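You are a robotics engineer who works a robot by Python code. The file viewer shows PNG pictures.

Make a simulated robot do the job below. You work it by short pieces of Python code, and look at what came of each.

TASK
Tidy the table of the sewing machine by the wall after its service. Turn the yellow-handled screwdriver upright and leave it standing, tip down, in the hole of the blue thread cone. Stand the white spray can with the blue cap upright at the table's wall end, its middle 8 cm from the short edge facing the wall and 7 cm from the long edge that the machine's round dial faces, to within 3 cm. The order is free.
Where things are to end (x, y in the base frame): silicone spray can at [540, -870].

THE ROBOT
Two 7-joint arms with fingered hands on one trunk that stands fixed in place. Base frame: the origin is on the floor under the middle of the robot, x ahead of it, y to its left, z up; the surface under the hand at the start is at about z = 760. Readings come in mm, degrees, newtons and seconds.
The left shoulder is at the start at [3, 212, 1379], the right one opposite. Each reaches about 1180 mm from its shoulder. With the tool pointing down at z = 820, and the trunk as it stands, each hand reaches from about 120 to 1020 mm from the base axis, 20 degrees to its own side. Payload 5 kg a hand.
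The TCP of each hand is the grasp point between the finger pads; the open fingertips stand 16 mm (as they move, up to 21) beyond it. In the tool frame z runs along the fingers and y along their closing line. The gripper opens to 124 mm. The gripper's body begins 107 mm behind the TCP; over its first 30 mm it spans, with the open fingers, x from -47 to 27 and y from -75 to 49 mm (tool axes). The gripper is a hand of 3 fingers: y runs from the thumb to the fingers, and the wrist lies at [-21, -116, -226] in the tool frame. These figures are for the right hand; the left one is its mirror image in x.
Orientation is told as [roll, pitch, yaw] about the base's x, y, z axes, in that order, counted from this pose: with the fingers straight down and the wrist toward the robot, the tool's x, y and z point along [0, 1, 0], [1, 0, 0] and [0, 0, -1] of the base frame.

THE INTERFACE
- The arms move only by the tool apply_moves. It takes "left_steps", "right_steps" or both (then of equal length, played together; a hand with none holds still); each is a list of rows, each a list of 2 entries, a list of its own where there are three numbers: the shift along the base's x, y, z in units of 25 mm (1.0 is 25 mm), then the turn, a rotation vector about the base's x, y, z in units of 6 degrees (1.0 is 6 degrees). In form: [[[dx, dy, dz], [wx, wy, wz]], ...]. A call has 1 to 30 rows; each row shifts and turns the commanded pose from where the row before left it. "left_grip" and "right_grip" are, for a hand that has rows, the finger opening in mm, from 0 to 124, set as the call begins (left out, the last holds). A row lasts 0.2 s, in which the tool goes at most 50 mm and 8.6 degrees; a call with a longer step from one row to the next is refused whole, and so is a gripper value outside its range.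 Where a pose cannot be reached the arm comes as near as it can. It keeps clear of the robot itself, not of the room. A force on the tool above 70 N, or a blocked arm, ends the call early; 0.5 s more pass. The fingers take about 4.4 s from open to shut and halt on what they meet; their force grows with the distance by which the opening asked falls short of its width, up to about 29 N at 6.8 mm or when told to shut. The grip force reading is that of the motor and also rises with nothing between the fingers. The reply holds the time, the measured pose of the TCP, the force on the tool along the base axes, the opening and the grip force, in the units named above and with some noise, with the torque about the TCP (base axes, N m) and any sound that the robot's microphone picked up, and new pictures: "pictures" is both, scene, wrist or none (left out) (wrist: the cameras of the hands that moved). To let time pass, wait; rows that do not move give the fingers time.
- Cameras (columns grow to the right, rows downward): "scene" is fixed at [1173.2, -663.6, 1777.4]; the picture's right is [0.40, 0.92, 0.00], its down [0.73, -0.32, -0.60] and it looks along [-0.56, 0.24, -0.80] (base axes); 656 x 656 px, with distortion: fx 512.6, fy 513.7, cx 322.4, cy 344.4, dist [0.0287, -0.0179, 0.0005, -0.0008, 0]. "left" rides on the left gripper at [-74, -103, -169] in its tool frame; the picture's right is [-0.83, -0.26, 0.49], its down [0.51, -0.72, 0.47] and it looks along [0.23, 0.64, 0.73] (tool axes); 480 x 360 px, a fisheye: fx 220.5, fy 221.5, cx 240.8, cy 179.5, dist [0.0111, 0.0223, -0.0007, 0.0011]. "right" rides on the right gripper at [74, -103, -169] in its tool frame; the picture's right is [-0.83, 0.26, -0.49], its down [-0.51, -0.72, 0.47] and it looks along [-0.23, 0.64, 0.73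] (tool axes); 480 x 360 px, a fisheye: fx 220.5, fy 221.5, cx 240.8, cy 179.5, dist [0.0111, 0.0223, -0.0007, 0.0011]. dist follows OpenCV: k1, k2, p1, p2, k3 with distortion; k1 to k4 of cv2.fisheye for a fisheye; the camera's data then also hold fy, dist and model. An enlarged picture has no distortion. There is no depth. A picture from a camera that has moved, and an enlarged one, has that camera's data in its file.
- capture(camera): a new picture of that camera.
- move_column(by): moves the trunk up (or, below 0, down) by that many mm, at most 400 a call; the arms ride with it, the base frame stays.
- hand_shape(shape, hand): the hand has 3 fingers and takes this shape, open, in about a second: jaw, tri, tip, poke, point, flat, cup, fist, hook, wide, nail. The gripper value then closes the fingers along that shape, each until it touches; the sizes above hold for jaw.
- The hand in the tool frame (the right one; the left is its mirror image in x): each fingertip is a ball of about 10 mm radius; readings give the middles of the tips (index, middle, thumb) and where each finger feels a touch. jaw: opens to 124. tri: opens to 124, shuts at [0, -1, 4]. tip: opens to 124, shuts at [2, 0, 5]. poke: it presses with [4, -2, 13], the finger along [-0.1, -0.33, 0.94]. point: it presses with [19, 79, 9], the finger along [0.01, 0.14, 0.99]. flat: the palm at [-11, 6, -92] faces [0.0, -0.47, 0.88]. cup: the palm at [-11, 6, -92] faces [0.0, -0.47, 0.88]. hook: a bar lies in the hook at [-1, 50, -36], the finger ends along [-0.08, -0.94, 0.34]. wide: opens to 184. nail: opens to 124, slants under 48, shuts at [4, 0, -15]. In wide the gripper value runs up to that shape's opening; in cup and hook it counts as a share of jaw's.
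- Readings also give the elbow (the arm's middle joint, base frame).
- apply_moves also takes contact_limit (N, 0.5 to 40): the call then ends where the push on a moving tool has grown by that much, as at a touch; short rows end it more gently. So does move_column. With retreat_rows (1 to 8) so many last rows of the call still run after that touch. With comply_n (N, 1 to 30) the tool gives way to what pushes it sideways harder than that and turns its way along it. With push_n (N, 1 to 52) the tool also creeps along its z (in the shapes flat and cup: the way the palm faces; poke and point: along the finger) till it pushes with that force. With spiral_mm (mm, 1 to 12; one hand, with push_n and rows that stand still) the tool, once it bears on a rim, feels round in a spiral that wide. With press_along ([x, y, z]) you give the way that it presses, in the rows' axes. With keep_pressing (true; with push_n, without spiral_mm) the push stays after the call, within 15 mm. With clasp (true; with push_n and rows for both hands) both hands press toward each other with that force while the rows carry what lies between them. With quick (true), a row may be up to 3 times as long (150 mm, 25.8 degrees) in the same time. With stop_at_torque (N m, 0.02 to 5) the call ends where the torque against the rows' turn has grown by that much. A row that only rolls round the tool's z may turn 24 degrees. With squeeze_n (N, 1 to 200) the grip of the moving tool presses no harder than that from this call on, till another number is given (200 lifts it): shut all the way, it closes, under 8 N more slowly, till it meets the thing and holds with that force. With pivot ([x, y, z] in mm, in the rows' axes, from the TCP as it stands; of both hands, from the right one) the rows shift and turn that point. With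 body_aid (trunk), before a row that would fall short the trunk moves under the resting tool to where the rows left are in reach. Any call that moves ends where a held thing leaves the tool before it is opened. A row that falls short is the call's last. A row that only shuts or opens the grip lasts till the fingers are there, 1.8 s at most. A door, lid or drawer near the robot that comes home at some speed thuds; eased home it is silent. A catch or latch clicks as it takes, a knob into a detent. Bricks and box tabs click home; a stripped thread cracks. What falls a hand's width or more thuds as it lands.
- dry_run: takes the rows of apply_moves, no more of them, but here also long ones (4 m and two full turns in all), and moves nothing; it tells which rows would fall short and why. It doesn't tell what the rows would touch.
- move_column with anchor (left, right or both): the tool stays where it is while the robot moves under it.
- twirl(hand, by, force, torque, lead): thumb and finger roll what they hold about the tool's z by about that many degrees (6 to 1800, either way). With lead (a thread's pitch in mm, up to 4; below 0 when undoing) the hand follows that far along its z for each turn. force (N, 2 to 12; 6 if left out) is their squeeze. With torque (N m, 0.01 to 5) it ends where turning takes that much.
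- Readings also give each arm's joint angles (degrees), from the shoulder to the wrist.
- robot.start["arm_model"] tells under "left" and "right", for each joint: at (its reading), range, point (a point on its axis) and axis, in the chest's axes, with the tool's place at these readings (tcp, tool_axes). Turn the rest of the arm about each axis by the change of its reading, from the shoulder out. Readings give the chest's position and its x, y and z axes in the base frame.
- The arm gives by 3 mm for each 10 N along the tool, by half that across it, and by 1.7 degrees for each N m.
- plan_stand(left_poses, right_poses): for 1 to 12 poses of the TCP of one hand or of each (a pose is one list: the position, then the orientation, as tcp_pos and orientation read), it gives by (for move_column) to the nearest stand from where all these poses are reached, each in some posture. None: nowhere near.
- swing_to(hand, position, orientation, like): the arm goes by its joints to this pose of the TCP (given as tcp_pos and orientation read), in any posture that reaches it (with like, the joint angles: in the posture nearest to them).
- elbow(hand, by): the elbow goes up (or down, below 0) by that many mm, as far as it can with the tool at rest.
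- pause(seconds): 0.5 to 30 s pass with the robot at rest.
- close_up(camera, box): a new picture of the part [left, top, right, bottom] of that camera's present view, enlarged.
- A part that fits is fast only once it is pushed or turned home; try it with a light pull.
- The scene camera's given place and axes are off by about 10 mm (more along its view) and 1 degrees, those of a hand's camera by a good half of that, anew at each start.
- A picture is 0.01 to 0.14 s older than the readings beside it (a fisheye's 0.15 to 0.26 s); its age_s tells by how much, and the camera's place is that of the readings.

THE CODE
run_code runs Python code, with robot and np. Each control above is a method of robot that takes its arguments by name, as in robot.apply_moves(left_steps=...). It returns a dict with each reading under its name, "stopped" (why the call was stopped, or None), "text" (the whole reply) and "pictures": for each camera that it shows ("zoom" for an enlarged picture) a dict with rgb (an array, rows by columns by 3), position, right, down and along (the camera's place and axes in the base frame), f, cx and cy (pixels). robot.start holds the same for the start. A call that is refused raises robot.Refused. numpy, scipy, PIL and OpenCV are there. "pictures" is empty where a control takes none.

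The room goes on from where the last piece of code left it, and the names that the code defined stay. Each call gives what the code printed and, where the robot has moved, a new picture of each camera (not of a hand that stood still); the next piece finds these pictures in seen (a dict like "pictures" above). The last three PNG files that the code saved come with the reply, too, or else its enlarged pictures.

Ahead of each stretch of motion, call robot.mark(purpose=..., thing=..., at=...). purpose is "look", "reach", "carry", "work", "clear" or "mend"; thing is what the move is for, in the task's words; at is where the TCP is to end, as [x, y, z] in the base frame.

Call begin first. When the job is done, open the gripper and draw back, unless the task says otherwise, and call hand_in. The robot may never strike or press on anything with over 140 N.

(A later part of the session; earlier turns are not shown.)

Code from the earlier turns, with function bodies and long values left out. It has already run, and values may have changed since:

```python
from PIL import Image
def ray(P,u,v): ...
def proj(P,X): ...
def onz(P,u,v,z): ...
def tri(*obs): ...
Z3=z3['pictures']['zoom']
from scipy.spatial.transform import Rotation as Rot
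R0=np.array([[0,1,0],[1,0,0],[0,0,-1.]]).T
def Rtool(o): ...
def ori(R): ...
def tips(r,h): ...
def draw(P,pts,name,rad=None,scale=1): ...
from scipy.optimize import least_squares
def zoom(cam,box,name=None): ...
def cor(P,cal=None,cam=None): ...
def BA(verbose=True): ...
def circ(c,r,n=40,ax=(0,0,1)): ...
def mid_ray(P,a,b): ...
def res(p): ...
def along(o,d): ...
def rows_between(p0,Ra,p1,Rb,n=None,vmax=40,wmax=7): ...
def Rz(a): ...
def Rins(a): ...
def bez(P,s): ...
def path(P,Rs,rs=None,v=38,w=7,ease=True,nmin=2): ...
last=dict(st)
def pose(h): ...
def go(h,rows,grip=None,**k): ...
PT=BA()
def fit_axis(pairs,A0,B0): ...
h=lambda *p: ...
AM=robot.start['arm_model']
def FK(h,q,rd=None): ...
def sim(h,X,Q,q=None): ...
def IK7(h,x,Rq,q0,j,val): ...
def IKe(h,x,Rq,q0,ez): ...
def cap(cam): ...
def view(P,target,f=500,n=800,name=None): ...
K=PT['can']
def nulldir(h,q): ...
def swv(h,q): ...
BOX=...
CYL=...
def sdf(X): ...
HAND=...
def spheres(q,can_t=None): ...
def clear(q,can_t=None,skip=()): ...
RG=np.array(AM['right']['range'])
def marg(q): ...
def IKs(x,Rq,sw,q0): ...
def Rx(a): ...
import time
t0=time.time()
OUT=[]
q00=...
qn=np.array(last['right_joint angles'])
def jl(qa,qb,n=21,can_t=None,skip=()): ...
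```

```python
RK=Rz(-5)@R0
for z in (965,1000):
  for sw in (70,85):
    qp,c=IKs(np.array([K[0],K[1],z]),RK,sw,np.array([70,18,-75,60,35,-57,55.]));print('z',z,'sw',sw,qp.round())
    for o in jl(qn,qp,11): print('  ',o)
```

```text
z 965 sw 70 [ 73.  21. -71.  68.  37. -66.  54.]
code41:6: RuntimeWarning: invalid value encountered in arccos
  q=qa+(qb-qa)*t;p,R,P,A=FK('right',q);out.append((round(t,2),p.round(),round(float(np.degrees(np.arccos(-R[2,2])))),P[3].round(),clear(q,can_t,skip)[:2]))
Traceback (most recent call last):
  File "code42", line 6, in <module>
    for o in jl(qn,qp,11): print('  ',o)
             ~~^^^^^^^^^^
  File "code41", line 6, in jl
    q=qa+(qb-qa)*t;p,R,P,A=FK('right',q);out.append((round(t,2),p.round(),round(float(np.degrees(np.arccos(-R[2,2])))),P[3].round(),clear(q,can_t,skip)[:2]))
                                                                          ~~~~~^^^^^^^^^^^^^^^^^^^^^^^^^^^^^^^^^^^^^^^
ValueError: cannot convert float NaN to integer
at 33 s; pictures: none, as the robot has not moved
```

```python
def jl(qa,qb,n=21,can_t=None,skip=()):
    for t in np.linspace(0,1,n):
        q=qa+(qb-qa)*t;p,R,P,A=FK('right',q);print('  ',round(t,2),p.round(),round(float(np.degrees(np.arccos(min(1,-R[2,2]))))),P[3].round(),clear(q,can_t,skip)[:2])
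for z,sw in ((965,70),(965,85),(1020,80)):
    qp,c=IKs(np.array([K[0],K[1],z]),RK,sw,np.array([70,18,-75,60,35,-57,55.]));print('z',z,'sw',sw,qp.round())
    jl(qn,qp,11)
```

```text
z 965 sw 70 [ 73.  21. -71.  68.  37. -66.  54.]
   0.0 [ 452. -465. 1165.] 0 [ -21. -649. 1184.] [(-3, 'pile', 'elbow'), (210, 'bar', 'hand')]
   0.1 [ 494. -462. 1123.] 7 [   5. -630. 1146.] [(-41, 'pile', 'elbow'), (162, 'ctl', 'hand')]
   0.2 [ 540. -443. 1078.] 14 [  41. -608. 1113.] [(-74, 'pile', 'elbow'), (105, 'ctl', 'hand')]
   0.3 [ 588. -407. 1036.] 19 [  85. -583. 1088.] [(-65, 'pile', 'elbow'), (38, 'mach', 'hand')]
   0.4 [ 637. -358.  999.] 22 [ 134. -556. 1072.] [(-38, 'pile', 'elbow'), (-14, 'mach', 'hand')]
   0.5 [ 684. -299.  970.] 24 [ 188. -525. 1067.] [(-55, 'mach', 'hand'), (-7, 'pile', 'elbow')]
   0.6 [ 727. -236.  950.] 23 [ 242. -493. 1074.] [(-66, 'mach', 'hand'), (20, 'knob', 'hand')]
   0.7 [ 767. -175.  938.] 21 [ 296. -459. 1091.] [(-33, 'mach', 'hand'), (59, 'pile', 'elbow')]
   0.8 [ 805. -123.  935.] 16 [ 346. -424. 1120.] [(10, 'mach', 'hand'), (56, 'lhand', 'hand')]
   0.9 [845. -85. 943.] 9 [ 390. -388. 1158.] [(44, 'lhand', 'hand'), (61, 'mach', 'hand')]
   1.0 [888. -63. 965.] 0 [ 427. -352. 1205.] [(41, 'lhand', 'wrist'), (112, 'mach', 'bulb')]
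z 965 sw 85 [ 81.  23. -87.  68.  46. -61.  62.]
   0.0 [ 452. -465. 1165.] 0 [ -21. -649. 1184.] [(-3, 'pile', 'elbow'), (210, 'bar', 'hand')]
   0.1 [ 496. -450. 1120.] 9 [   9. -630. 1146.] [(-41, 'pile', 'elbow'), (158, 'ctl', 'hand')]
   0.2 [ 544. -418. 1075.] 16 [  49. -609. 1115.] [(-72, 'pile', 'elbow'), (98, 'mach', 'hand')]
   0.3 [ 592. -369. 1034.] 22 [  97. -584. 1092.] [(-66, 'pile', 'elbow'), (30, 'mach', 'hand')]
   0.4 [ 640. -309.  999.] 26 [ 151. -556. 1081.] [(-38, 'pile', 'elbow'), (-18, 'mach', 'hand')]
   0.5 [ 683. -242.  972.] 28 [ 208. -527. 1082.] [(-49, 'mach', 'hand'), (-9, 'pile', 'elbow')]
   0.6 [ 722. -176.  952.] 27 [ 265. -495. 1095.] [(-28, 'mach', 'hand'), (23, 'pile', 'elbow')]
   0.7 [ 757. -120.  939.] 24 [ 319. -462. 1121.] [(1, 'mach', 'hand'), (46, 'sd', 'hand')]
   0.8 [794. -79. 933.] 18 [ 368. -429. 1158.] [(23, 'lhand', 'hand'), (44, 'mach', 'hand')]
   0.9 [837. -60. 940.] 10 [ 410. -395. 1205.] [(37, 'lhand', 'hand'), (80, 'mach', 'hand')]
   1.0 [888. -63. 965.] 0 [ 442. -362. 1261.] [(41, 'lhand', 'wrist'), (113, 'mach', 'hand')]
z 1020 sw 80 [ 82.  23. -81.  71.  45. -66.  58.]
   0.0 [ 452. -465. 1165.] 0 [ -21. -649. 1184.] [(-3, 'pile', 'elbow'), (210, 'bar', 'hand')]
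   0.1 [ 494. -453. 1125.] 8 [   9. -631. 1147.] [(-40, 'pile', 'elbow'), (162, 'ctl', 'hand')]
   0.2 [ 541. -424. 1085.] 15 [  49. -610. 1116.] [(-71, 'pile', 'elbow'), (103, 'ctl', 'hand')]
   0.3 [ 590. -380. 1050.] 21 [  98. -586. 1095.] [(-68, 'pile', 'elbow'), (47, 'mach', 'hand')]
   0.4 [ 639. -323. 1021.] 24 [ 151. -559. 1085.] [(-41, 'pile', 'elbow'), (-6, 'mach', 'hand')]
   0.5 [ 684. -260. 1000.] 26 [ 208. -531. 1086.] [(-39, 'mach', 'hand'), (-13, 'pile', 'elbow')]
   0.6 [ 725. -196.  987.] 25 [ 265. -500. 1100.] [(-32, 'mach', 'hand'), (18, 'pile', 'elbow')]
   0.7 [ 763. -139.  980.] 22 [ 319. -468. 1126.] [(10, 'mach', 'hand'), (51, 'pile', 'elbow')]
   0.8 [801. -95. 981.] 17 [ 368. -435. 1164.] [(35, 'lhand', 'hand'), (53, 'mach', 'hand')]
   0.9 [842. -69. 992.] 10 [ 410. -402. 1212.] [(40, 'lhand', 'hand'), (101, 'mach', 'hand')]
   1.0 [ 888.  -63. 1020.] 0 [ 442. -369. 1268.] [(41, 'lhand', 'wrist'), (130, 'mach', 'hand')]
at 33 s; pictures: none, as the robot has not moved
```

```python
def jc(qa,qb,ts,can_t=None,skip=()): return [clear(qa+(qb-qa)*t,can_t,skip)[0] for t in ts]
p,R=pose('right')
qup,c=IKs(p,R,68,qn);print(qup.round(),FK('right',qup)[2][3].round())
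qp,c=IKs(np.array([K[0],K[1],965]),RK,80,np.array([70,18,-75,60,35,-57,55.]))
for x in ([600,-370,1170],[640,-400,1150],[650,-330,1170],[650,-330,1220],[720,-260,1170],[720,-260,1230],[600,-400,1220]):
    q=np.array([50,45,-30,110,50,-80,40.])
    for sw in (60,70,80,90,100):
        q,c=IKs(np.array(x,float),R0,sw,q)
        print(x,sw,q.round(),round(marg(q)),'from now',[a[0] for a in jc(qn,q,(.1,.2,.35,.5,.75,1))],'from up',[a[0] for a in jc(qup,q,(0,.1,.2,.35,.5,.75))],'2nd',min(jc(q,qp,np.linspace(0,1,11),skip=('lhand',))))
```

```text
[-19.  69.  39. 133.  66. -79.  29.] [ -37. -667. 1234.]
[600, -370, 1170] 60 [ 40.  61. -18. 121.  54. -88.  36.] 23 from now [-9, -13, -17, -17, -8, 11] from up [47, 34, 23, 9, 0, -3] 2nd (-13, 'pile', 'elbow')
[600, -370, 1170] 70 [ 48.  69. -31. 121.  58. -81.  41.] 23 from now [-4, -3, 3, 13, 38, 71] from up [47, 39, 33, 29, 30, 44] 2nd (-11, 'mach', 'hand')
[600, -370, 1170] 80 [ 67.  75. -54. 121.  62. -73.  45.] 23 from now [0, 6, 22, 44, 89, 113] from up [47, 42, 41, 46, 59, 92] 2nd (7, 'mach', 'hand')
[600, -370, 1170] 90 [101.  78. -93. 121.  64. -65.  50.] 23 from now [0, 11, 39, 77, 145, 113] from up [47, 41, 43, 58, 85, 144] 2nd (29, 'mach', 'hand')
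[600, -370, 1170] 100 [ 134.   74. -130.  121.   67.  -57.   54.] 17 from now [-3, 10, 48, 102, 156, 113] from up [47, 36, 38, 60, 102, 146] 2nd (54, 'mach', 'hand')
[640, -400, 1150] 60 [ 42.  60. -20. 114.  54. -84.  31.] 30 from now [-10, -15, -19, -20, -12, 8] from up [47, 33, 21, 7, -3, -6] 2nd (-16, 'mach', 'hand')
[640, -400, 1150] 70 [ 50.  67. -34. 114.  58. -77.  36.] 30 from now [-5, -5, -1, 9, 33, 65] from up [47, 38, 31, 25, 25, 38] 2nd (-13, 'mach', 'hand')
[640, -400, 1150] 80 [ 67.  73. -55. 114.  61. -69.  40.] 30 from now [-2, 3, 17, 37, 80, 67] from up [47, 40, 38, 41, 51, 83] 2nd (-4, 'mach', 'hand')
[640, -400, 1150] 90 [ 96.  76. -89. 114.  65. -62.  45.] 30 from now [-1, 8, 32, 66, 111, 67] from up [47, 40, 40, 51, 75, 102] 2nd (12, 'mach', 'hand')
[640, -400, 1150] 100 [ 125.   73. -124.  114.   67.  -54.   49.] 23 from now [-4, 7, 40, 88, 129, 67] from up [47, 36, 36, 54, 90, 118] 2nd (43, 'mach', 'hand')
[650, -330, 1170] 60 [ 52.  56. -30. 116.  52. -88.  38.] 27 from now [-13, -21, -28, -29, -15, 17] from up [47, 29, 14, -4, -14, -12] 2nd (10, 'pile', 'elbow')
[650, -330, 1170] 70 [ 61.  63. -45. 116.  56. -81.  43.] 28 from now [-9, -12, -10, -1, 29, 75] from up [47, 33, 23, 13, 12, 31] 2nd (13, 'mach', 'hand')
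[650, -330, 1170] 80 [ 77.  68. -65. 116.  60. -74.  48.] 28 from now [-6, -5, 6, 26, 76, 112] from up [47, 35, 28, 27, 37, 76] 2nd (25, 'mach', 'hand')
[650, -330, 1170] 90 [ 99.  69. -91. 116.  63. -66.  52.] 28 from now [-6, -1, 18, 51, 123, 112] from up [47, 35, 30, 36, 57, 120] 2nd (39, 'mach', 'hand')
[650, -330, 1170] 100 [ 121.   67. -117.  116.   66.  -58.   57.] 28 from now [-8, -2, 25, 70, 139, 112] from up [47, 31, 26, 38, 71, 128] 2nd (56, 'mach', 'hand')
[650, -330, 1220] 60 [ 59.  57. -32. 115.  55. -91.  38.] 24 from now [-13, -20, -24, -20, 2, 46] from up [47, 30, 15, -1, -7, 4] 2nd (33, 'mach', 'hand')
[650, -330, 1220] 70 [ 69.  63. -47. 115.  60. -84.  43.] 29 from now [-9, -11, -6, 8, 47, 104] from up [47, 33, 23, 16, 19, 48] 2nd (35, 'mach', 'hand')
[650, -330, 1220] 80 [ 86.  68. -68. 115.  64. -76.  47.] 29 from now [-6, -4, 10, 35, 94, 151] from up [47, 35, 29, 30, 44, 93] 2nd (46, 'mach', 'hand')
[650, -330, 1220] 90 [108.  69. -95. 115.  68. -68.  51.] 29 from now [-6, -1, 22, 60, 143, 151] from up [47, 34, 30, 38, 65, 138] 2nd (57, 'mach', 'hand')
[650, -330, 1220] 100 [ 128.   67. -120.  115.   72.  -60.   54.] 27 from now [-9, -2, 29, 79, 173, 151] from up [47, 31, 26, 40, 78, 161] 2nd (72, 'mach', 'hand')
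[720, -260, 1170] 60 [ 63.  48. -43. 107.  48. -88.  41.] 27 from now [-20, -34, -47, -50, -26, 36] from up [47, 22, 0, -26, -40, -29] 2nd (36, 'pile', 'elbow')
[720, -260, 1170] 70 [ 73.  53. -56. 107.  53. -82.  46.] 33 from now [-17, -27, -33, -26, 12, 83] from up [47, 24, 6, -13, -18, 10] 2nd (45, 'mach', 'hand')
[720, -260, 1170] 80 [ 84.  56. -72. 107.  57. -75.  51.] 37 from now [-15, -22, -20, -4, 53, 141] from up [47, 26, 10, -2, 2, 49] 2nd (55, 'mach', 'hand')
[720, -260, 1170] 90 [ 98.  57. -90. 107.  62. -68.  55.] 37 from now [-15, -20, -11, 15, 93, 146] from up [47, 25, 11, 4, 18, 87] 2nd (60, 'mach', 'hand')
[720, -260, 1170] 100 [ 112.   56. -108.  107.   65.  -60.   60.] 37 from now [-17, -20, -7, 30, 121, 146] from up [47, 23, 8, 6, 29, 108] 2nd (73, 'mach', 'hand')
[720, -260, 1230] 60 [ 70.  48. -44. 106.  52. -92.  41.] 23 from now [-20, -33, -44, -42, -7, 69] from up [47, 22, 0, -24, -34, -11] 2nd (69, 'pile', 'elbow')
[720, -260, 1230] 70 [ 79.  53. -57. 106.  57. -85.  46.] 30 from now [-17, -26, -29, -18, 32, 117] from up [47, 24, 6, -10, -11, 29] 2nd (72, 'mach', 'hand')
[720, -260, 1230] 80 [ 91.  56. -74. 106.  62. -78.  50.] 37 from now [-16, -21, -17, 4, 73, 174] from up [47, 25, 10, 0, 9, 68] 2nd (73, 'mach', 'hand')
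[720, -260, 1230] 90 [105.  57. -91. 106.  67. -70.  54.] 38 from now [-15, -19, -8, 24, 114, 200] from up [47, 25, 11, 7, 26, 107] 2nd (77, 'mach', 'hand')
[720, -260, 1230] 100 [ 119.   56. -109.  106.   71.  -63.   57.] 38 from now [-17, -20, -2, 40, 144, 200] from up [47, 23, 8, 9, 38, 144] 2nd (87, 'mach', 'hand')
[600, -400, 1220] 60 [ 45.  64. -17. 119.  60. -90.  33.] 25 from now [-7, -8, -7, -2, 15, 42] from up [47, 36, 28, 19, 15, 21] 2nd (-3, 'mach', 'hand')
[600, -400, 1220] 70 [ 54.  72. -31. 119.  64. -82.  37.] 25 from now [-2, 2, 13, 29, 62, 102] from up [47, 41, 38, 38, 45, 67] 2nd (4, 'mach', 'hand')
[600, -400, 1220] 80 [ 76.  78. -58. 119.  68. -74.  41.] 25 from now [2, 11, 33, 61, 115, 119] from up [47, 43, 45, 56, 75, 118] 2nd (17, 'mach', 'hand')
[600, -400, 1220] 90 [ 118.   79. -105.  119.   71.  -65.   44.] 25 from now [1, 16, 52, 98, 168, 119] from up [47, 41, 46, 68, 104, 159] 2nd (44, 'mach', 'hand')
[600, -400, 1220] 100 [ 149.   74. -141.  119.   75.  -57.   47.] 6 from now [-3, 13, 60, 123, 188, 119] from up [47, 36, 39, 69, 120, 178] 2nd (66, 'mach', 'hand')
at 33 s; pictures: none, as the robot has not moved
```

```python
def show(r,h='right'):
    last.update(r);print('\n'.join(l for l in r['text'].split('\n') if not l.startswith('right_' if h=='left' else 'left_')));print('swivel',round(swv('right',np.array(last['right_joint angles'])),1),clear(np.array(last['right_joint angles']))[:3]);return r
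fl=lambda a:[float(x) for x in a]
w1=np.array([640,-345,1230.]);q1,c=IKs(w1,R0,85,np.array([86,68,-68,115,64,-76,47.]));print(q1.round(),c)
jl(qup,q1,11);jl(q1,qp,11)
robot.mark(purpose='mend',thing='white spray can with the blue cap',at=fl(pose('right')[0]))
r=show(robot.elbow(hand='right',by=50))
if not r['stopped'] and last['right_elbow'][2]>1220:
    robot.mark(purpose='reach',thing='white spray can with the blue cap',at=[float(K[0]),float(K[1]),863.])
    r=show(robot.swing_to(hand='right',position=fl(w1),orientation=[0,0,0],like=fl(q1)))
```

```text
[ 98.  71. -82. 116.  68. -72.  48.] 2.0708317229252527e-25
   0.0 [ 452. -464. 1165.] 0 [ -37. -667. 1234.] [(47, 'pile', 'elbow'), (210, 'bar', 'hand')]
   0.1 [ 478. -436. 1161.] 3 [  -3. -665. 1223.] [(36, 'pile', 'elbow'), (194, 'bar', 'hand')]
   0.2 [ 503. -407. 1162.] 6 [  31. -663. 1220.] [(33, 'pile', 'elbow'), (173, 'ctl', 'hand')]
   0.3 [ 526. -380. 1165.] 7 [  65. -661. 1224.] [(37, 'pile', 'elbow'), (159, 'ctl', 'hand')]
   0.4 [ 548. -356. 1170.] 8 [  97. -659. 1234.] [(47, 'pile', 'elbow'), (153, 'ctl', 'hand')]
   0.5 [ 567. -337. 1178.] 8 [ 126. -657. 1251.] [(64, 'pile', 'elbow'), (154, 'ctl', 'hand')]
   0.6 [ 585. -323. 1186.] 7 [ 151. -655. 1273.] [(86, 'pile', 'elbow'), (155, 'ctl', 'hand')]
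   0.7 [ 601. -317. 1195.] 6 [ 170. -654. 1299.] [(112, 'pile', 'elbow'), (157, 'ctl', 'hand')]
   0.8 [ 615. -318. 1205.] 4 [ 184. -653. 1328.] [(141, 'pile', 'elbow'), (157, 'ctl', 'hand')]
   0.9 [ 628. -327. 1217.] 2 [ 191. -652. 1358.] [(155, 'ctl', 'hand'), (171, 'pile', 'elbow')]
   1.0 [ 640. -345. 1230.] 0 [ 192. -652. 1390.] [(155, 'ctl', 'hand'), (157, 'bar', 'hand')]
   0.0 [ 640. -345. 1230.] 0 [ 192. -652. 1390.] [(155, 'ctl', 'hand'), (157, 'bar', 'hand')]
   0.1 [ 680. -328. 1214.] 0 [ 229. -634. 1383.] [(144, 'ctl', 'hand'), (169, 'bar', 'hand')]
   0.2 [ 717. -309. 1195.] 0 [ 264. -614. 1374.] [(141, 'ctl', 'hand'), (171, 'mach', 'hand')]
   0.3 [ 752. -286. 1173.] 0 [ 297. -590. 1362.] [(143, 'ctl', 'hand'), (149, 'mach', 'hand')]
   0.4 [ 783. -261. 1149.] 1 [ 327. -564. 1349.] [(125, 'mach', 'hand'), (156, 'ctl', 'hand')]
   0.5 [ 811. -233. 1122.] 1 [ 354. -535. 1333.] [(98, 'mach', 'hand'), (121, 'lhand', 'hand')]
   0.6 [ 835. -203. 1093.] 1 [ 378. -504. 1317.] [(69, 'mach', 'hand'), (90, 'lhand', 'hand')]
   0.7 [ 855. -170. 1062.] 0 [ 398. -470. 1299.] [(49, 'mach', 'hand'), (70, 'lhand', 'hand')]
   0.8 [ 871. -136. 1031.] 0 [ 415. -435. 1280.] [(59, 'mach', 'hand'), (60, 'lhand', 'hand')]
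   0.9 [ 882. -100.  998.] 0 [ 428. -398. 1261.] [(63, 'lhand', 'hand'), (91, 'mach', 'hand')]
   1.0 [888. -63. 965.] 0 [ 437. -360. 1242.] [(41, 'lhand', 'wrist'), (113, 'mach', 'hand')]
t: 34.1
right_tcp_pos: [451.0, -466.2, 1164.2]
right_orientation: [0.0, 0.0, 0.0]
right_force: [0.5, 0.7, -0.8]
right_moment: [0.01, -0.01, 0.01]
right_width: 123.6
right_grip_force: 0.1
right_shape: jaw
right_fingertips: [[8.4, 70.8, 3.9], [-15.5, 71.9, 4.3], [-0.5, -71.9, 1.6]]
right_joint angles: [-18.5, 68.7, 38.8, 133.2, 65.5, -79.3, 28.7]
right_elbow: [-39.4, -666.4, 1229.3]
the right forearm leant on something, up to 6 N
trunk travel left (down, up): [-564.0, 0.0]
chest position: [-18.1, -0.6, 1382.5]
chest axes: [[0.9937, 0.0, -0.1125], [0.0, 1.0, 0.0002], [0.1125, -0.0002, 0.9937]]
stops so far: 2
swivel 67.4 [(43, 'pile', 'elbow'), (210, 'bar', 'hand'), (220, 'ctl', 'hand')]
t: 41.4
right_tcp_pos: [639.6, -344.9, 1229.9]
right_orientation: [0.1, 0.2, 0.2]
right_force: [0.1, 1.4, -0.6]
right_moment: [0.01, -0.01, 0.03]
right_width: 123.6
right_grip_force: 0.1
right_shape: jaw
right_fingertips: [[8.4, 70.8, 3.9], [-15.5, 71.9, 4.3], [-0.5, -71.9, 1.6]]
right_joint angles: [94.5, 70.7, -78.0, 115.8, 67.7, -73.4, 46.9]
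right_elbow: [192.6, -648.7, 1382.1]
the right forearm leant on something, up to 23 N
trunk travel left (down, up): [-564.0, 0.0]
chest position: [-18.5, -0.4, 1382.6]
chest axes: [[0.9937, 0.0, -0.1117], [0.0, 1.0, 0.0], [0.1117, 0.0, 0.9937]]
stops so far: 2
swivel 83.5 [(155, 'ctl', 'hand'), (157, 'bar', 'hand'), (194, 'pile', 'elbow')]
at 41 s; pictures: scene, right
```

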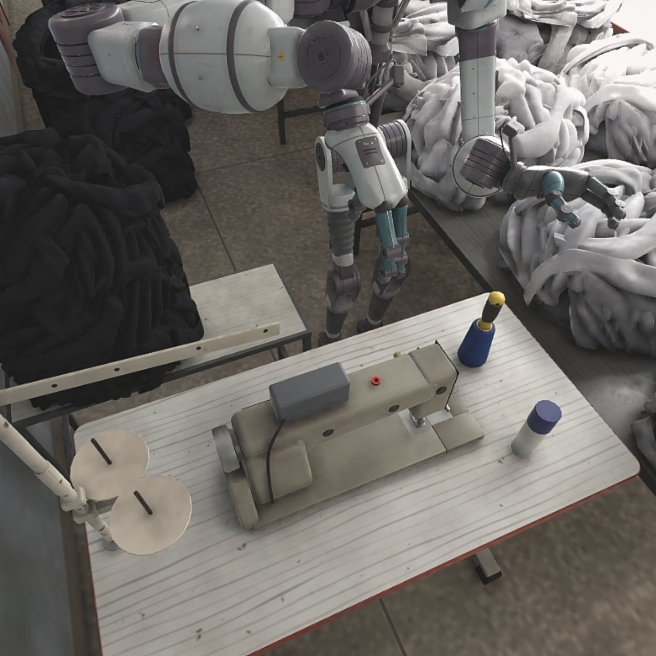

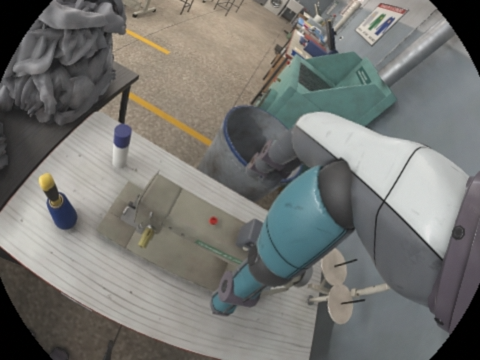

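```python
R12=zoom('right',[295,235,400,340]);draw(cor(R12),[],'a.png',scale=2)
Z17=zoom('scene',[0,90,260,420])
Image.fromarray((255*np.clip(Z17['rgb']/70.,0,1)**.8).astype(np.uint8)).resize((1100,1100),Image.LANCZOS).save('b.png')
R13=zoom('right',[85,105,175,195]);draw(cor(R13),circ(K,23),'c.png',scale=2)
p,R=pose('right');pre=np.array([K[0],K[1],962])
rows,X,Q=path([p,[800,-165,1190],pre+[0,0,170],pre],[R,RK],v=42)
for (q,P),x in zip(sim('right',X,Q),X): print(x.round(),q.round(),round(swv('right',q)),P[3].round(),clear(q)[:2])
```

```text
[ 640. -345. 1230.] [ 94.  71. -78. 116.  68. -73.  47.] 84 [ 193. -652. 1381.] [(155, 'ctl', 'hand'), (157, 'bar', 'hand')]
[ 649. -334. 1227.] [ 94.  69. -78. 115.  67. -74.  48.] 84 [ 207. -646. 1380.] [(155, 'ctl', 'hand'), (166, 'bar', 'hand')]
[ 670. -311. 1222.] [ 94.  65. -79. 113.  65. -74.  50.] 84 [ 235. -631. 1378.] [(161, 'ctl', 'hand'), (188, 'bar', 'hand')]
[ 697. -280. 1214.] [ 94.  60. -80. 110.  63. -74.  52.] 84 [ 270. -609. 1375.] [(174, 'ctl', 'hand'), (188, 'pile', 'elbow')]
[ 724. -250. 1204.] [ 94.  55. -80. 106.  61. -75.  53.] 84 [ 303. -585. 1371.] [(179, 'lhand', 'hand'), (180, 'mach', 'hand')]
[ 751. -220. 1193.] [ 93.  50. -81. 102.  60. -74.  55.] 84 [ 333. -559. 1367.] [(148, 'lhand', 'hand'), (169, 'mach', 'hand')]
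[ 777. -190. 1180.] [ 93.  46. -82.  98.  58. -74.  56.] 84 [ 360. -530. 1362.] [(117, 'lhand', 'hand'), (155, 'mach', 'hand')]
[ 802. -161. 1163.] [ 92.  41. -82.  93.  57. -73.  57.] 84 [ 384. -501. 1355.] [(85, 'lhand', 'hand'), (141, 'mach', 'hand')]
[ 826. -134. 1143.] [ 91.  37. -83.  88.  55. -72.  57.] 85 [ 404. -470. 1346.] [(57, 'lhand', 'hand'), (132, 'mach', 'hand')]
[ 848. -109. 1117.] [ 90.  33. -84.  83.  53. -70.  58.] 85 [ 421. -440. 1334.] [(41, 'lhand', 'hand'), (128, 'mach', 'hand')]
[ 866.  -88. 1085.] [ 88.  29. -85.  78.  52. -68.  59.] 85 [ 433. -413. 1320.] [(46, 'lhand', 'hand'), (125, 'mach', 'hand')]
[ 879.  -74. 1048.] [ 86.  26. -86.  74.  50. -66.  60.] 85 [ 440. -390. 1302.] [(44, 'lhand', 'wrist'), (123, 'mach', 'hand')]
[ 886.  -65. 1008.] [ 84.  24. -87.  70.  48. -63.  61.] 85 [ 443. -373. 1283.] [(42, 'lhand', 'wrist'), (126, 'mach', 'hand')]
[888. -63. 977.] [ 82.  23. -87.  68.  47. -61.  61.] 85 [ 442. -364. 1269.] [(42, 'lhand', 'wrist'), (119, 'mach', 'hand')]
[888. -63. 962.] [ 81.  22. -88.  67.  46. -60.  62.] 85 [ 442. -361. 1262.] [(41, 'lhand', 'wrist'), (112, 'mach', 'hand')]
at 41 s; pictures: a.png, b.png, c.png
```

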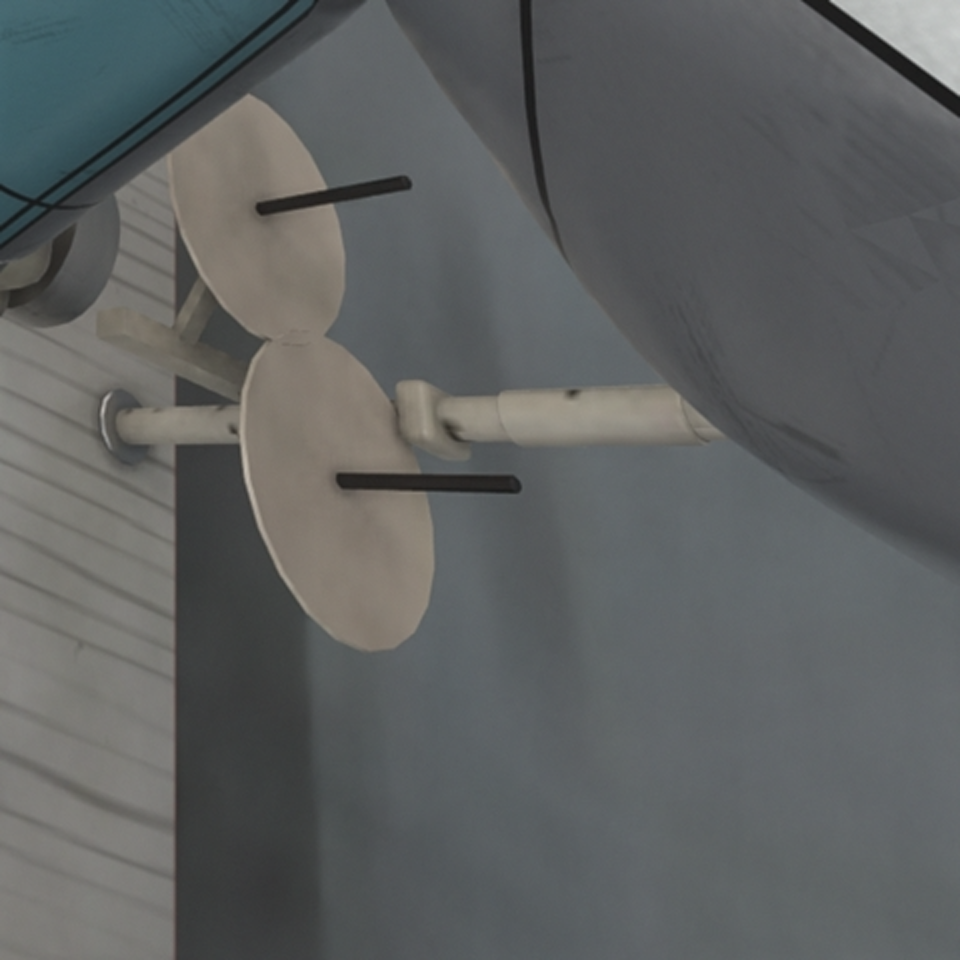

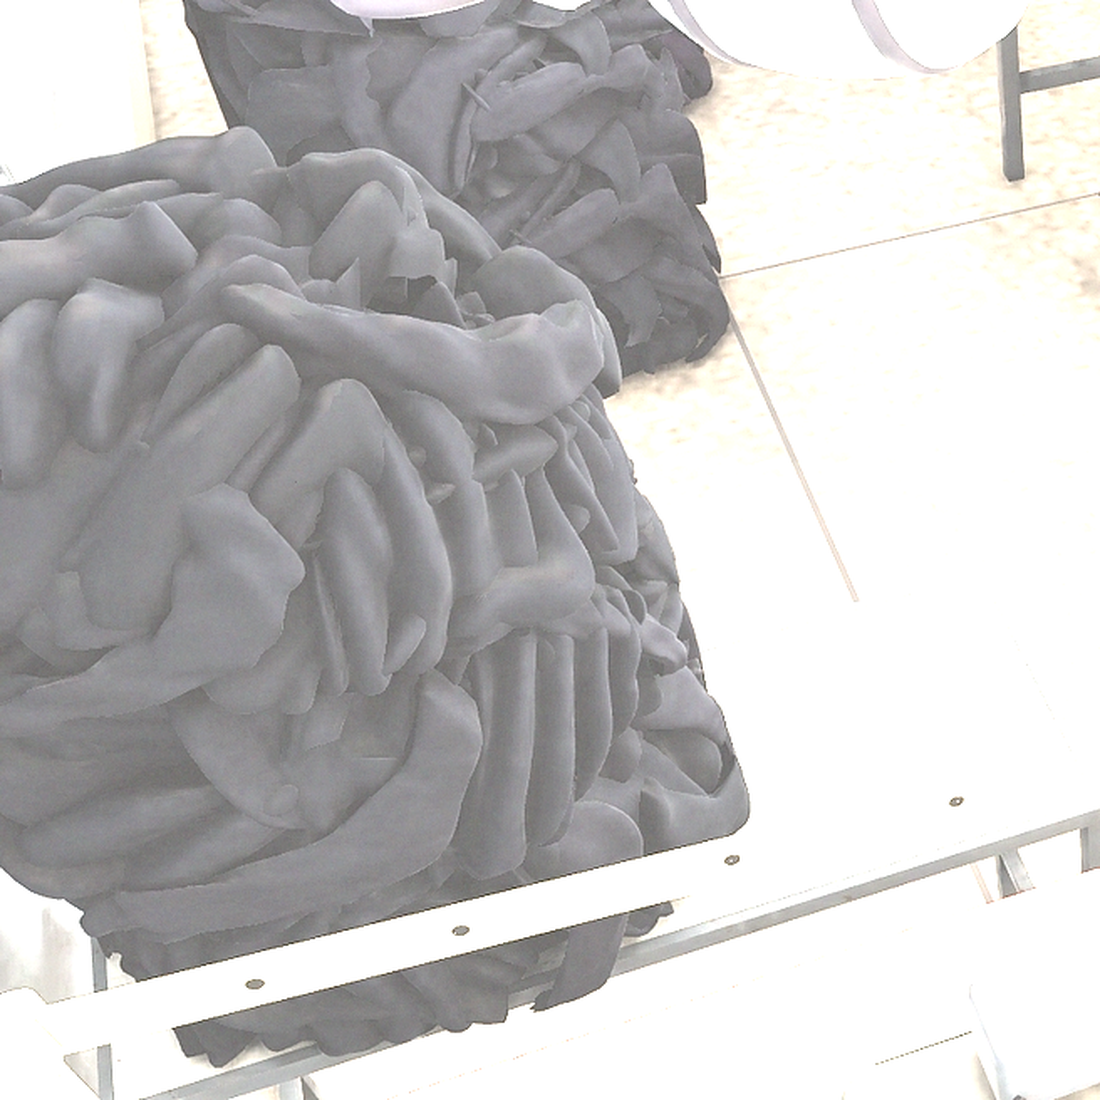

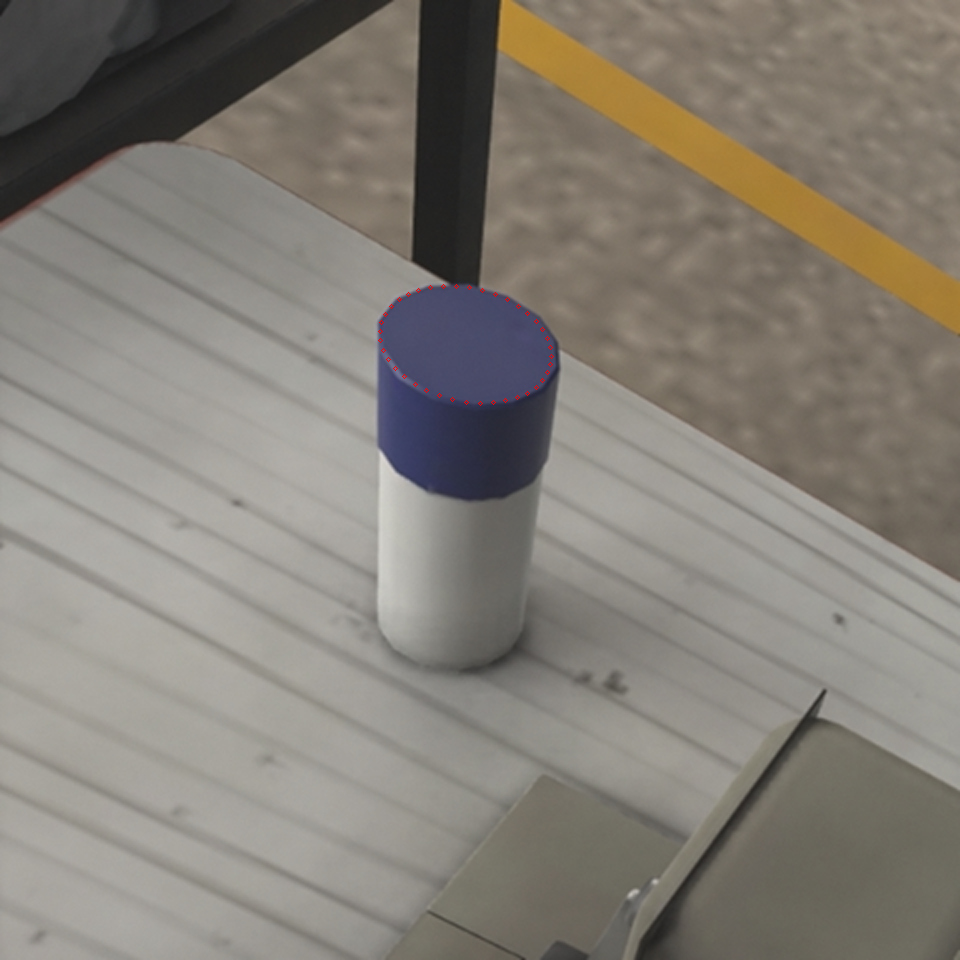

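```python
print('pin1',tri((cor(Z3),276,211),(cor(R12),*h(339,480))),tri((cor(Z3),232,152),(cor(R12),*h(516,484))))
print('pin2',tri((cor(Z3),379,338),(cor(R12),*h(260,208))),tri((cor(Z3),341,285),(cor(R12),*h(407,183))))
print('edge',onz(cor(R12),*h(175,900),760),onz(cor(R12),*h(175,300),760))
r=go('right',rows,grip=84);print('swivel',swv('right',np.array(last['right_joint angles'])))
R11=zoom('right',[130,150,310,330]);draw(cor(R11),circ(K,23)+[PT['kG']]+list(tips(last,'right')),'a.png',rad=.7,scale=2)
Z15=zoom('scene',[480,340,620,480]);draw(cor(Z15),list(tips(last,'right')),'b.png',10)
```

```text
pin1 (array([ 706.4, -841.7,  960. ]), [0.7, 0.7]) (array([ 706.1, -841.7, 1044.6]), [0.9, 0.9])
pin2 (array([ 817.2, -795.4,  960.6]), [0.4, 0.4]) (array([ 815.9, -795.2, 1044.3]), [0.9, 0.9])
edge [ 541.91496914 -948.4197025   760.        ] [ 845.03289892 -947.53163544  760.        ]
t: 44.8
right_tcp_pos: [887.5, -61.7, 963.6]
right_orientation: [-0.1, -0.2, -5.4]
right_force: [1.0, -0.5, -0.7]
right_moment: [-0.02, 0.04, 0.0]
right_width: 85.9
right_grip_force: 0.0
right_shape: jaw
right_fingertips: [[7.3, 51.9, 5.4], [-15.7, 51.8, 4.9], [0.2, -52.5, 4.3]]
right_joint angles: [81.6, 22.5, -87.9, 68.1, 45.5, -60.6, 62.6]
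right_elbow: [442.0, -363.0, 1258.8]
right joints allow a turn about the tool's z of: [80.0, -90.0]
trunk travel left (down, up): [-564.0, 0.0]
chest position: [-17.8, 0.4, 1381.5]
chest axes: [[0.9932, 0.0, -0.1166], [0.0, 1.0, 0.0], [0.1166, 0.0, 0.9932]]
stops so far: 2
swivel 85.55287794417458
at 45 s; pictures: scene, right, a.png, b.png
```

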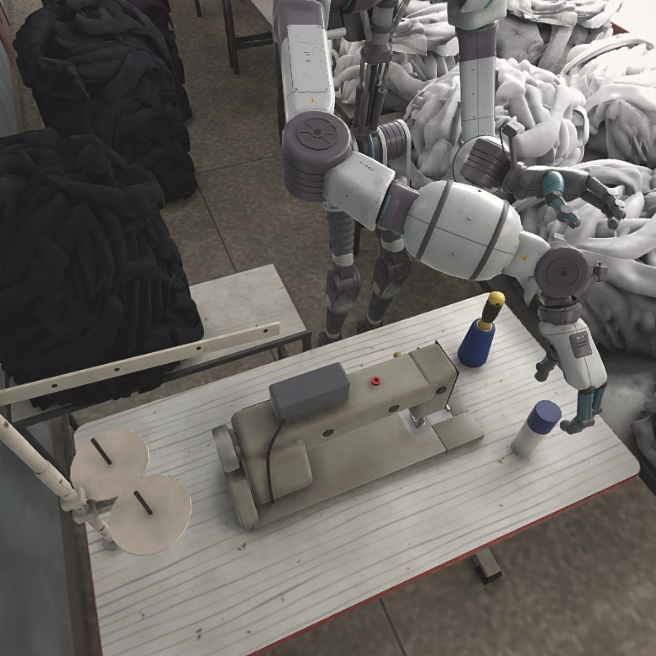

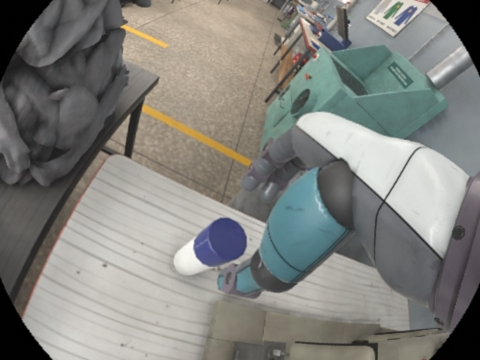

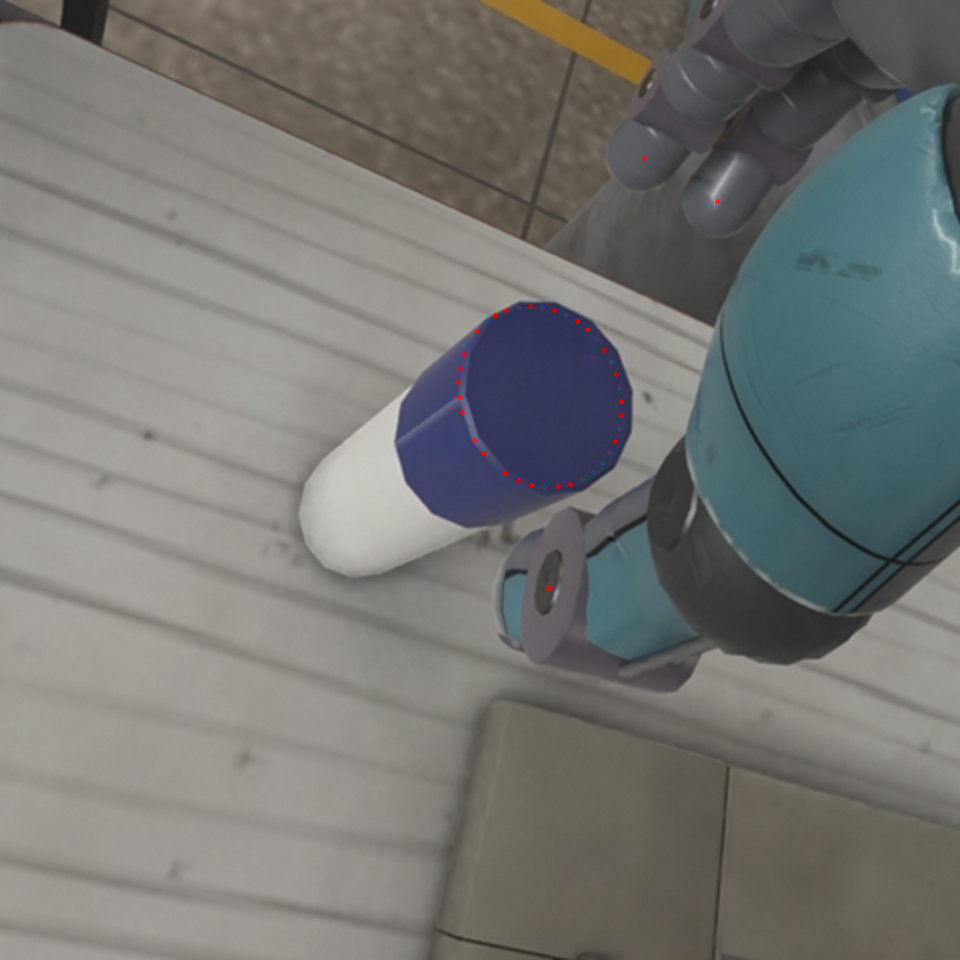

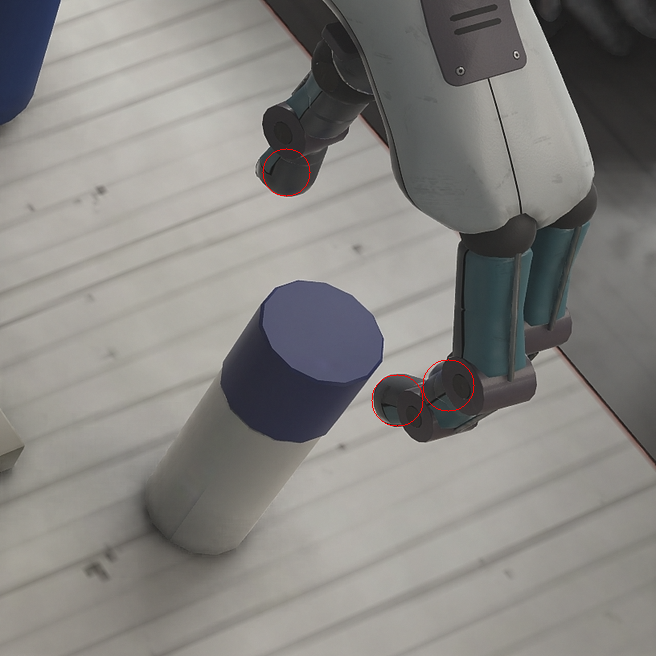

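```python
CYL.update({'disc':(706,-842,66,935,965),'pin':(706,-842,8,950,1048),'disc2':(817,-795,66,935,965),'pin2':(817,-795,8,950,1048),'pole':(755,-910,25,760,1400)})
BOX['pile']=([-200,-1150,0],[335,-590,1200])
p,R=pose('right');g=np.array([888.0,-61.7,864])
rows,X,Q=path([p,g],[R,R],v=22)
r=go('right',rows)
R11=zoom('right',[130,130,310,310]);draw(cor(R11),circ(K,23)+circ([K[0],K[1],760],23)+list(tips(last,'right')),'a.png',rad=.7,scale=2)
Z15=zoom('scene',[480,340,620,480]);draw(cor(Z15),list(tips(last,'right')),'b.png',10)
```

```text
t: 47.0
right_tcp_pos: [890.3, -62.8, 863.6]
right_orientation: [-0.1, -0.2, -5.4]
right_force: [0.9, -0.4, -0.1]
right_moment: [0.01, 0.02, 0.01]
right_width: 85.9
right_grip_force: 0.0
right_shape: jaw
right_fingertips: [[7.3, 51.9, 5.4], [-15.7, 51.8, 4.9], [0.2, -52.5, 4.3]]
right_joint angles: [75.6, 19.1, -89.1, 60.0, 41.3, -53.4, 63.5]
right_elbow: [436.9, -337.3, 1214.2]
right joints allow a turn about the tool's z of: [70.0, -80.0]
trunk travel left (down, up): [-564.0, 0.0]
chest position: [-17.8, 0.4, 1381.5]
chest axes: [[0.9932, 0.0, -0.1164], [0.0, 1.0, 0.0], [0.1164, 0.0, 0.9932]]
stops so far: 2
at 47 s; pictures: scene, right, a.png, b.png
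```

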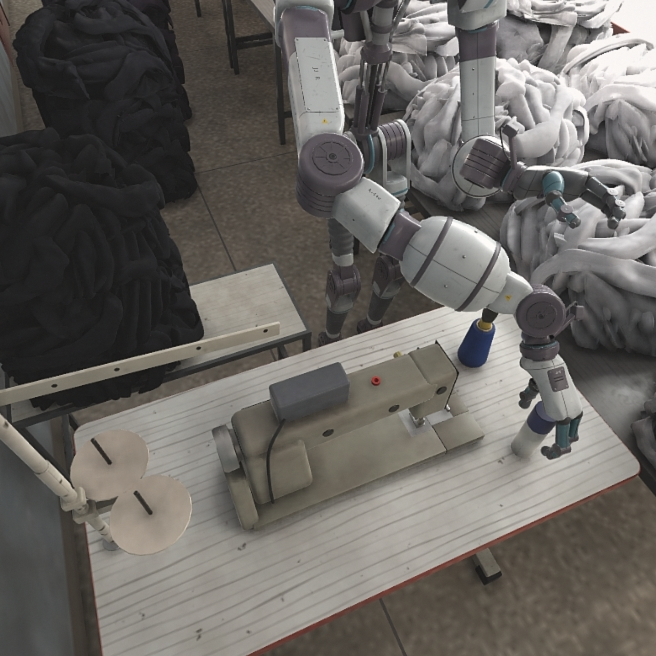

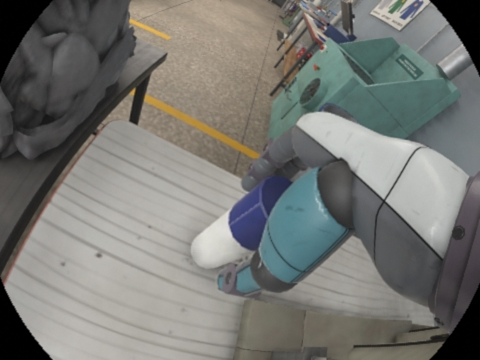

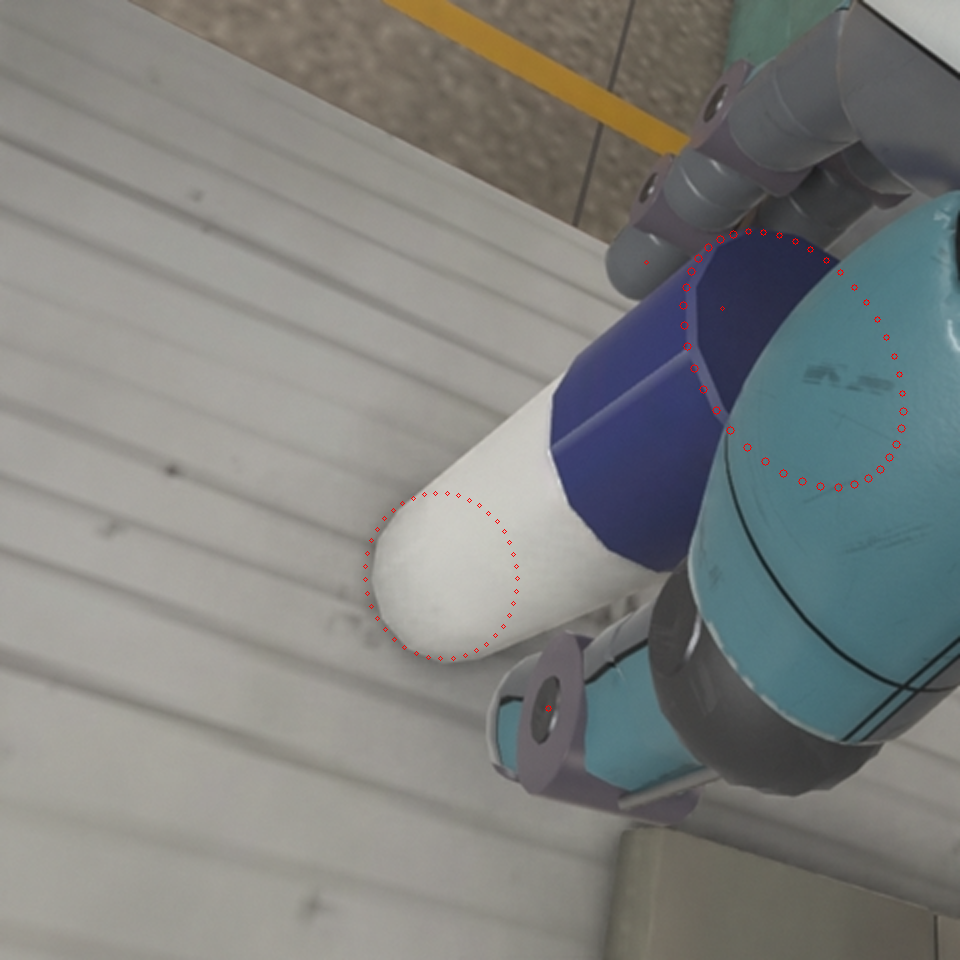

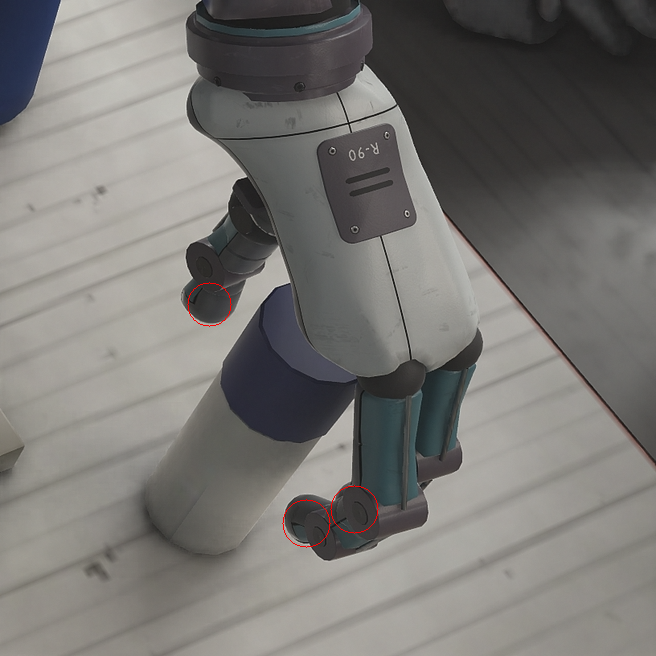

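```python
r=go('right',[[[0,0,0],[0,0,0]]],grip=0,squeeze_n=20)
R11=zoom('right',[130,130,310,310]);draw(cor(R11),circ(K,23)+circ([K[0],K[1],760],23)+list(tips(last,'right')),'a.png',rad=.7,scale=2)
Z15=zoom('scene',[480,340,620,480]);draw(cor(Z15),list(tips(last,'right')),'b.png',10)
```

```text
t: 49.8
right_tcp_pos: [888.4, -62.2, 863.3]
right_orientation: [0.0, -0.1, -5.5]
right_force: [0.0, -0.8, 0.1]
right_mean force: [0.17, -0.01, 0.15]
right_moment: [0.01, -0.05, -0.03]
right_width: 37.5
right_grip_force: 14.3
right_shape: jaw
right_fingertips: [[9.0, 27.2, 5.8], [-16.2, 26.3, 4.2], [0.1, -33.5, 3.9]]
right_touch: [[6.2, 21.0, 5.0], [-11.1, 19.6, 4.0], [-0.6, -25.0, 4.8]]
right_joint angles: [75.5, 19.1, -89.0, 60.0, 41.3, -53.4, 63.5]
right_elbow: [435.0, -333.2, 1214.4]
right joints allow a turn about the tool's z of: [70.0, -80.0]
trunk travel left (down, up): [-564.0, 0.0]
chest position: [-17.4, 0.4, 1381.5]
chest axes: [[0.9931, 0.0, -0.1169], [0.0, 1.0, 0.0], [0.1169, 0.0, 0.9931]]
stops so far: 2
at 50 s; pictures: scene, right, a.png, b.png
```

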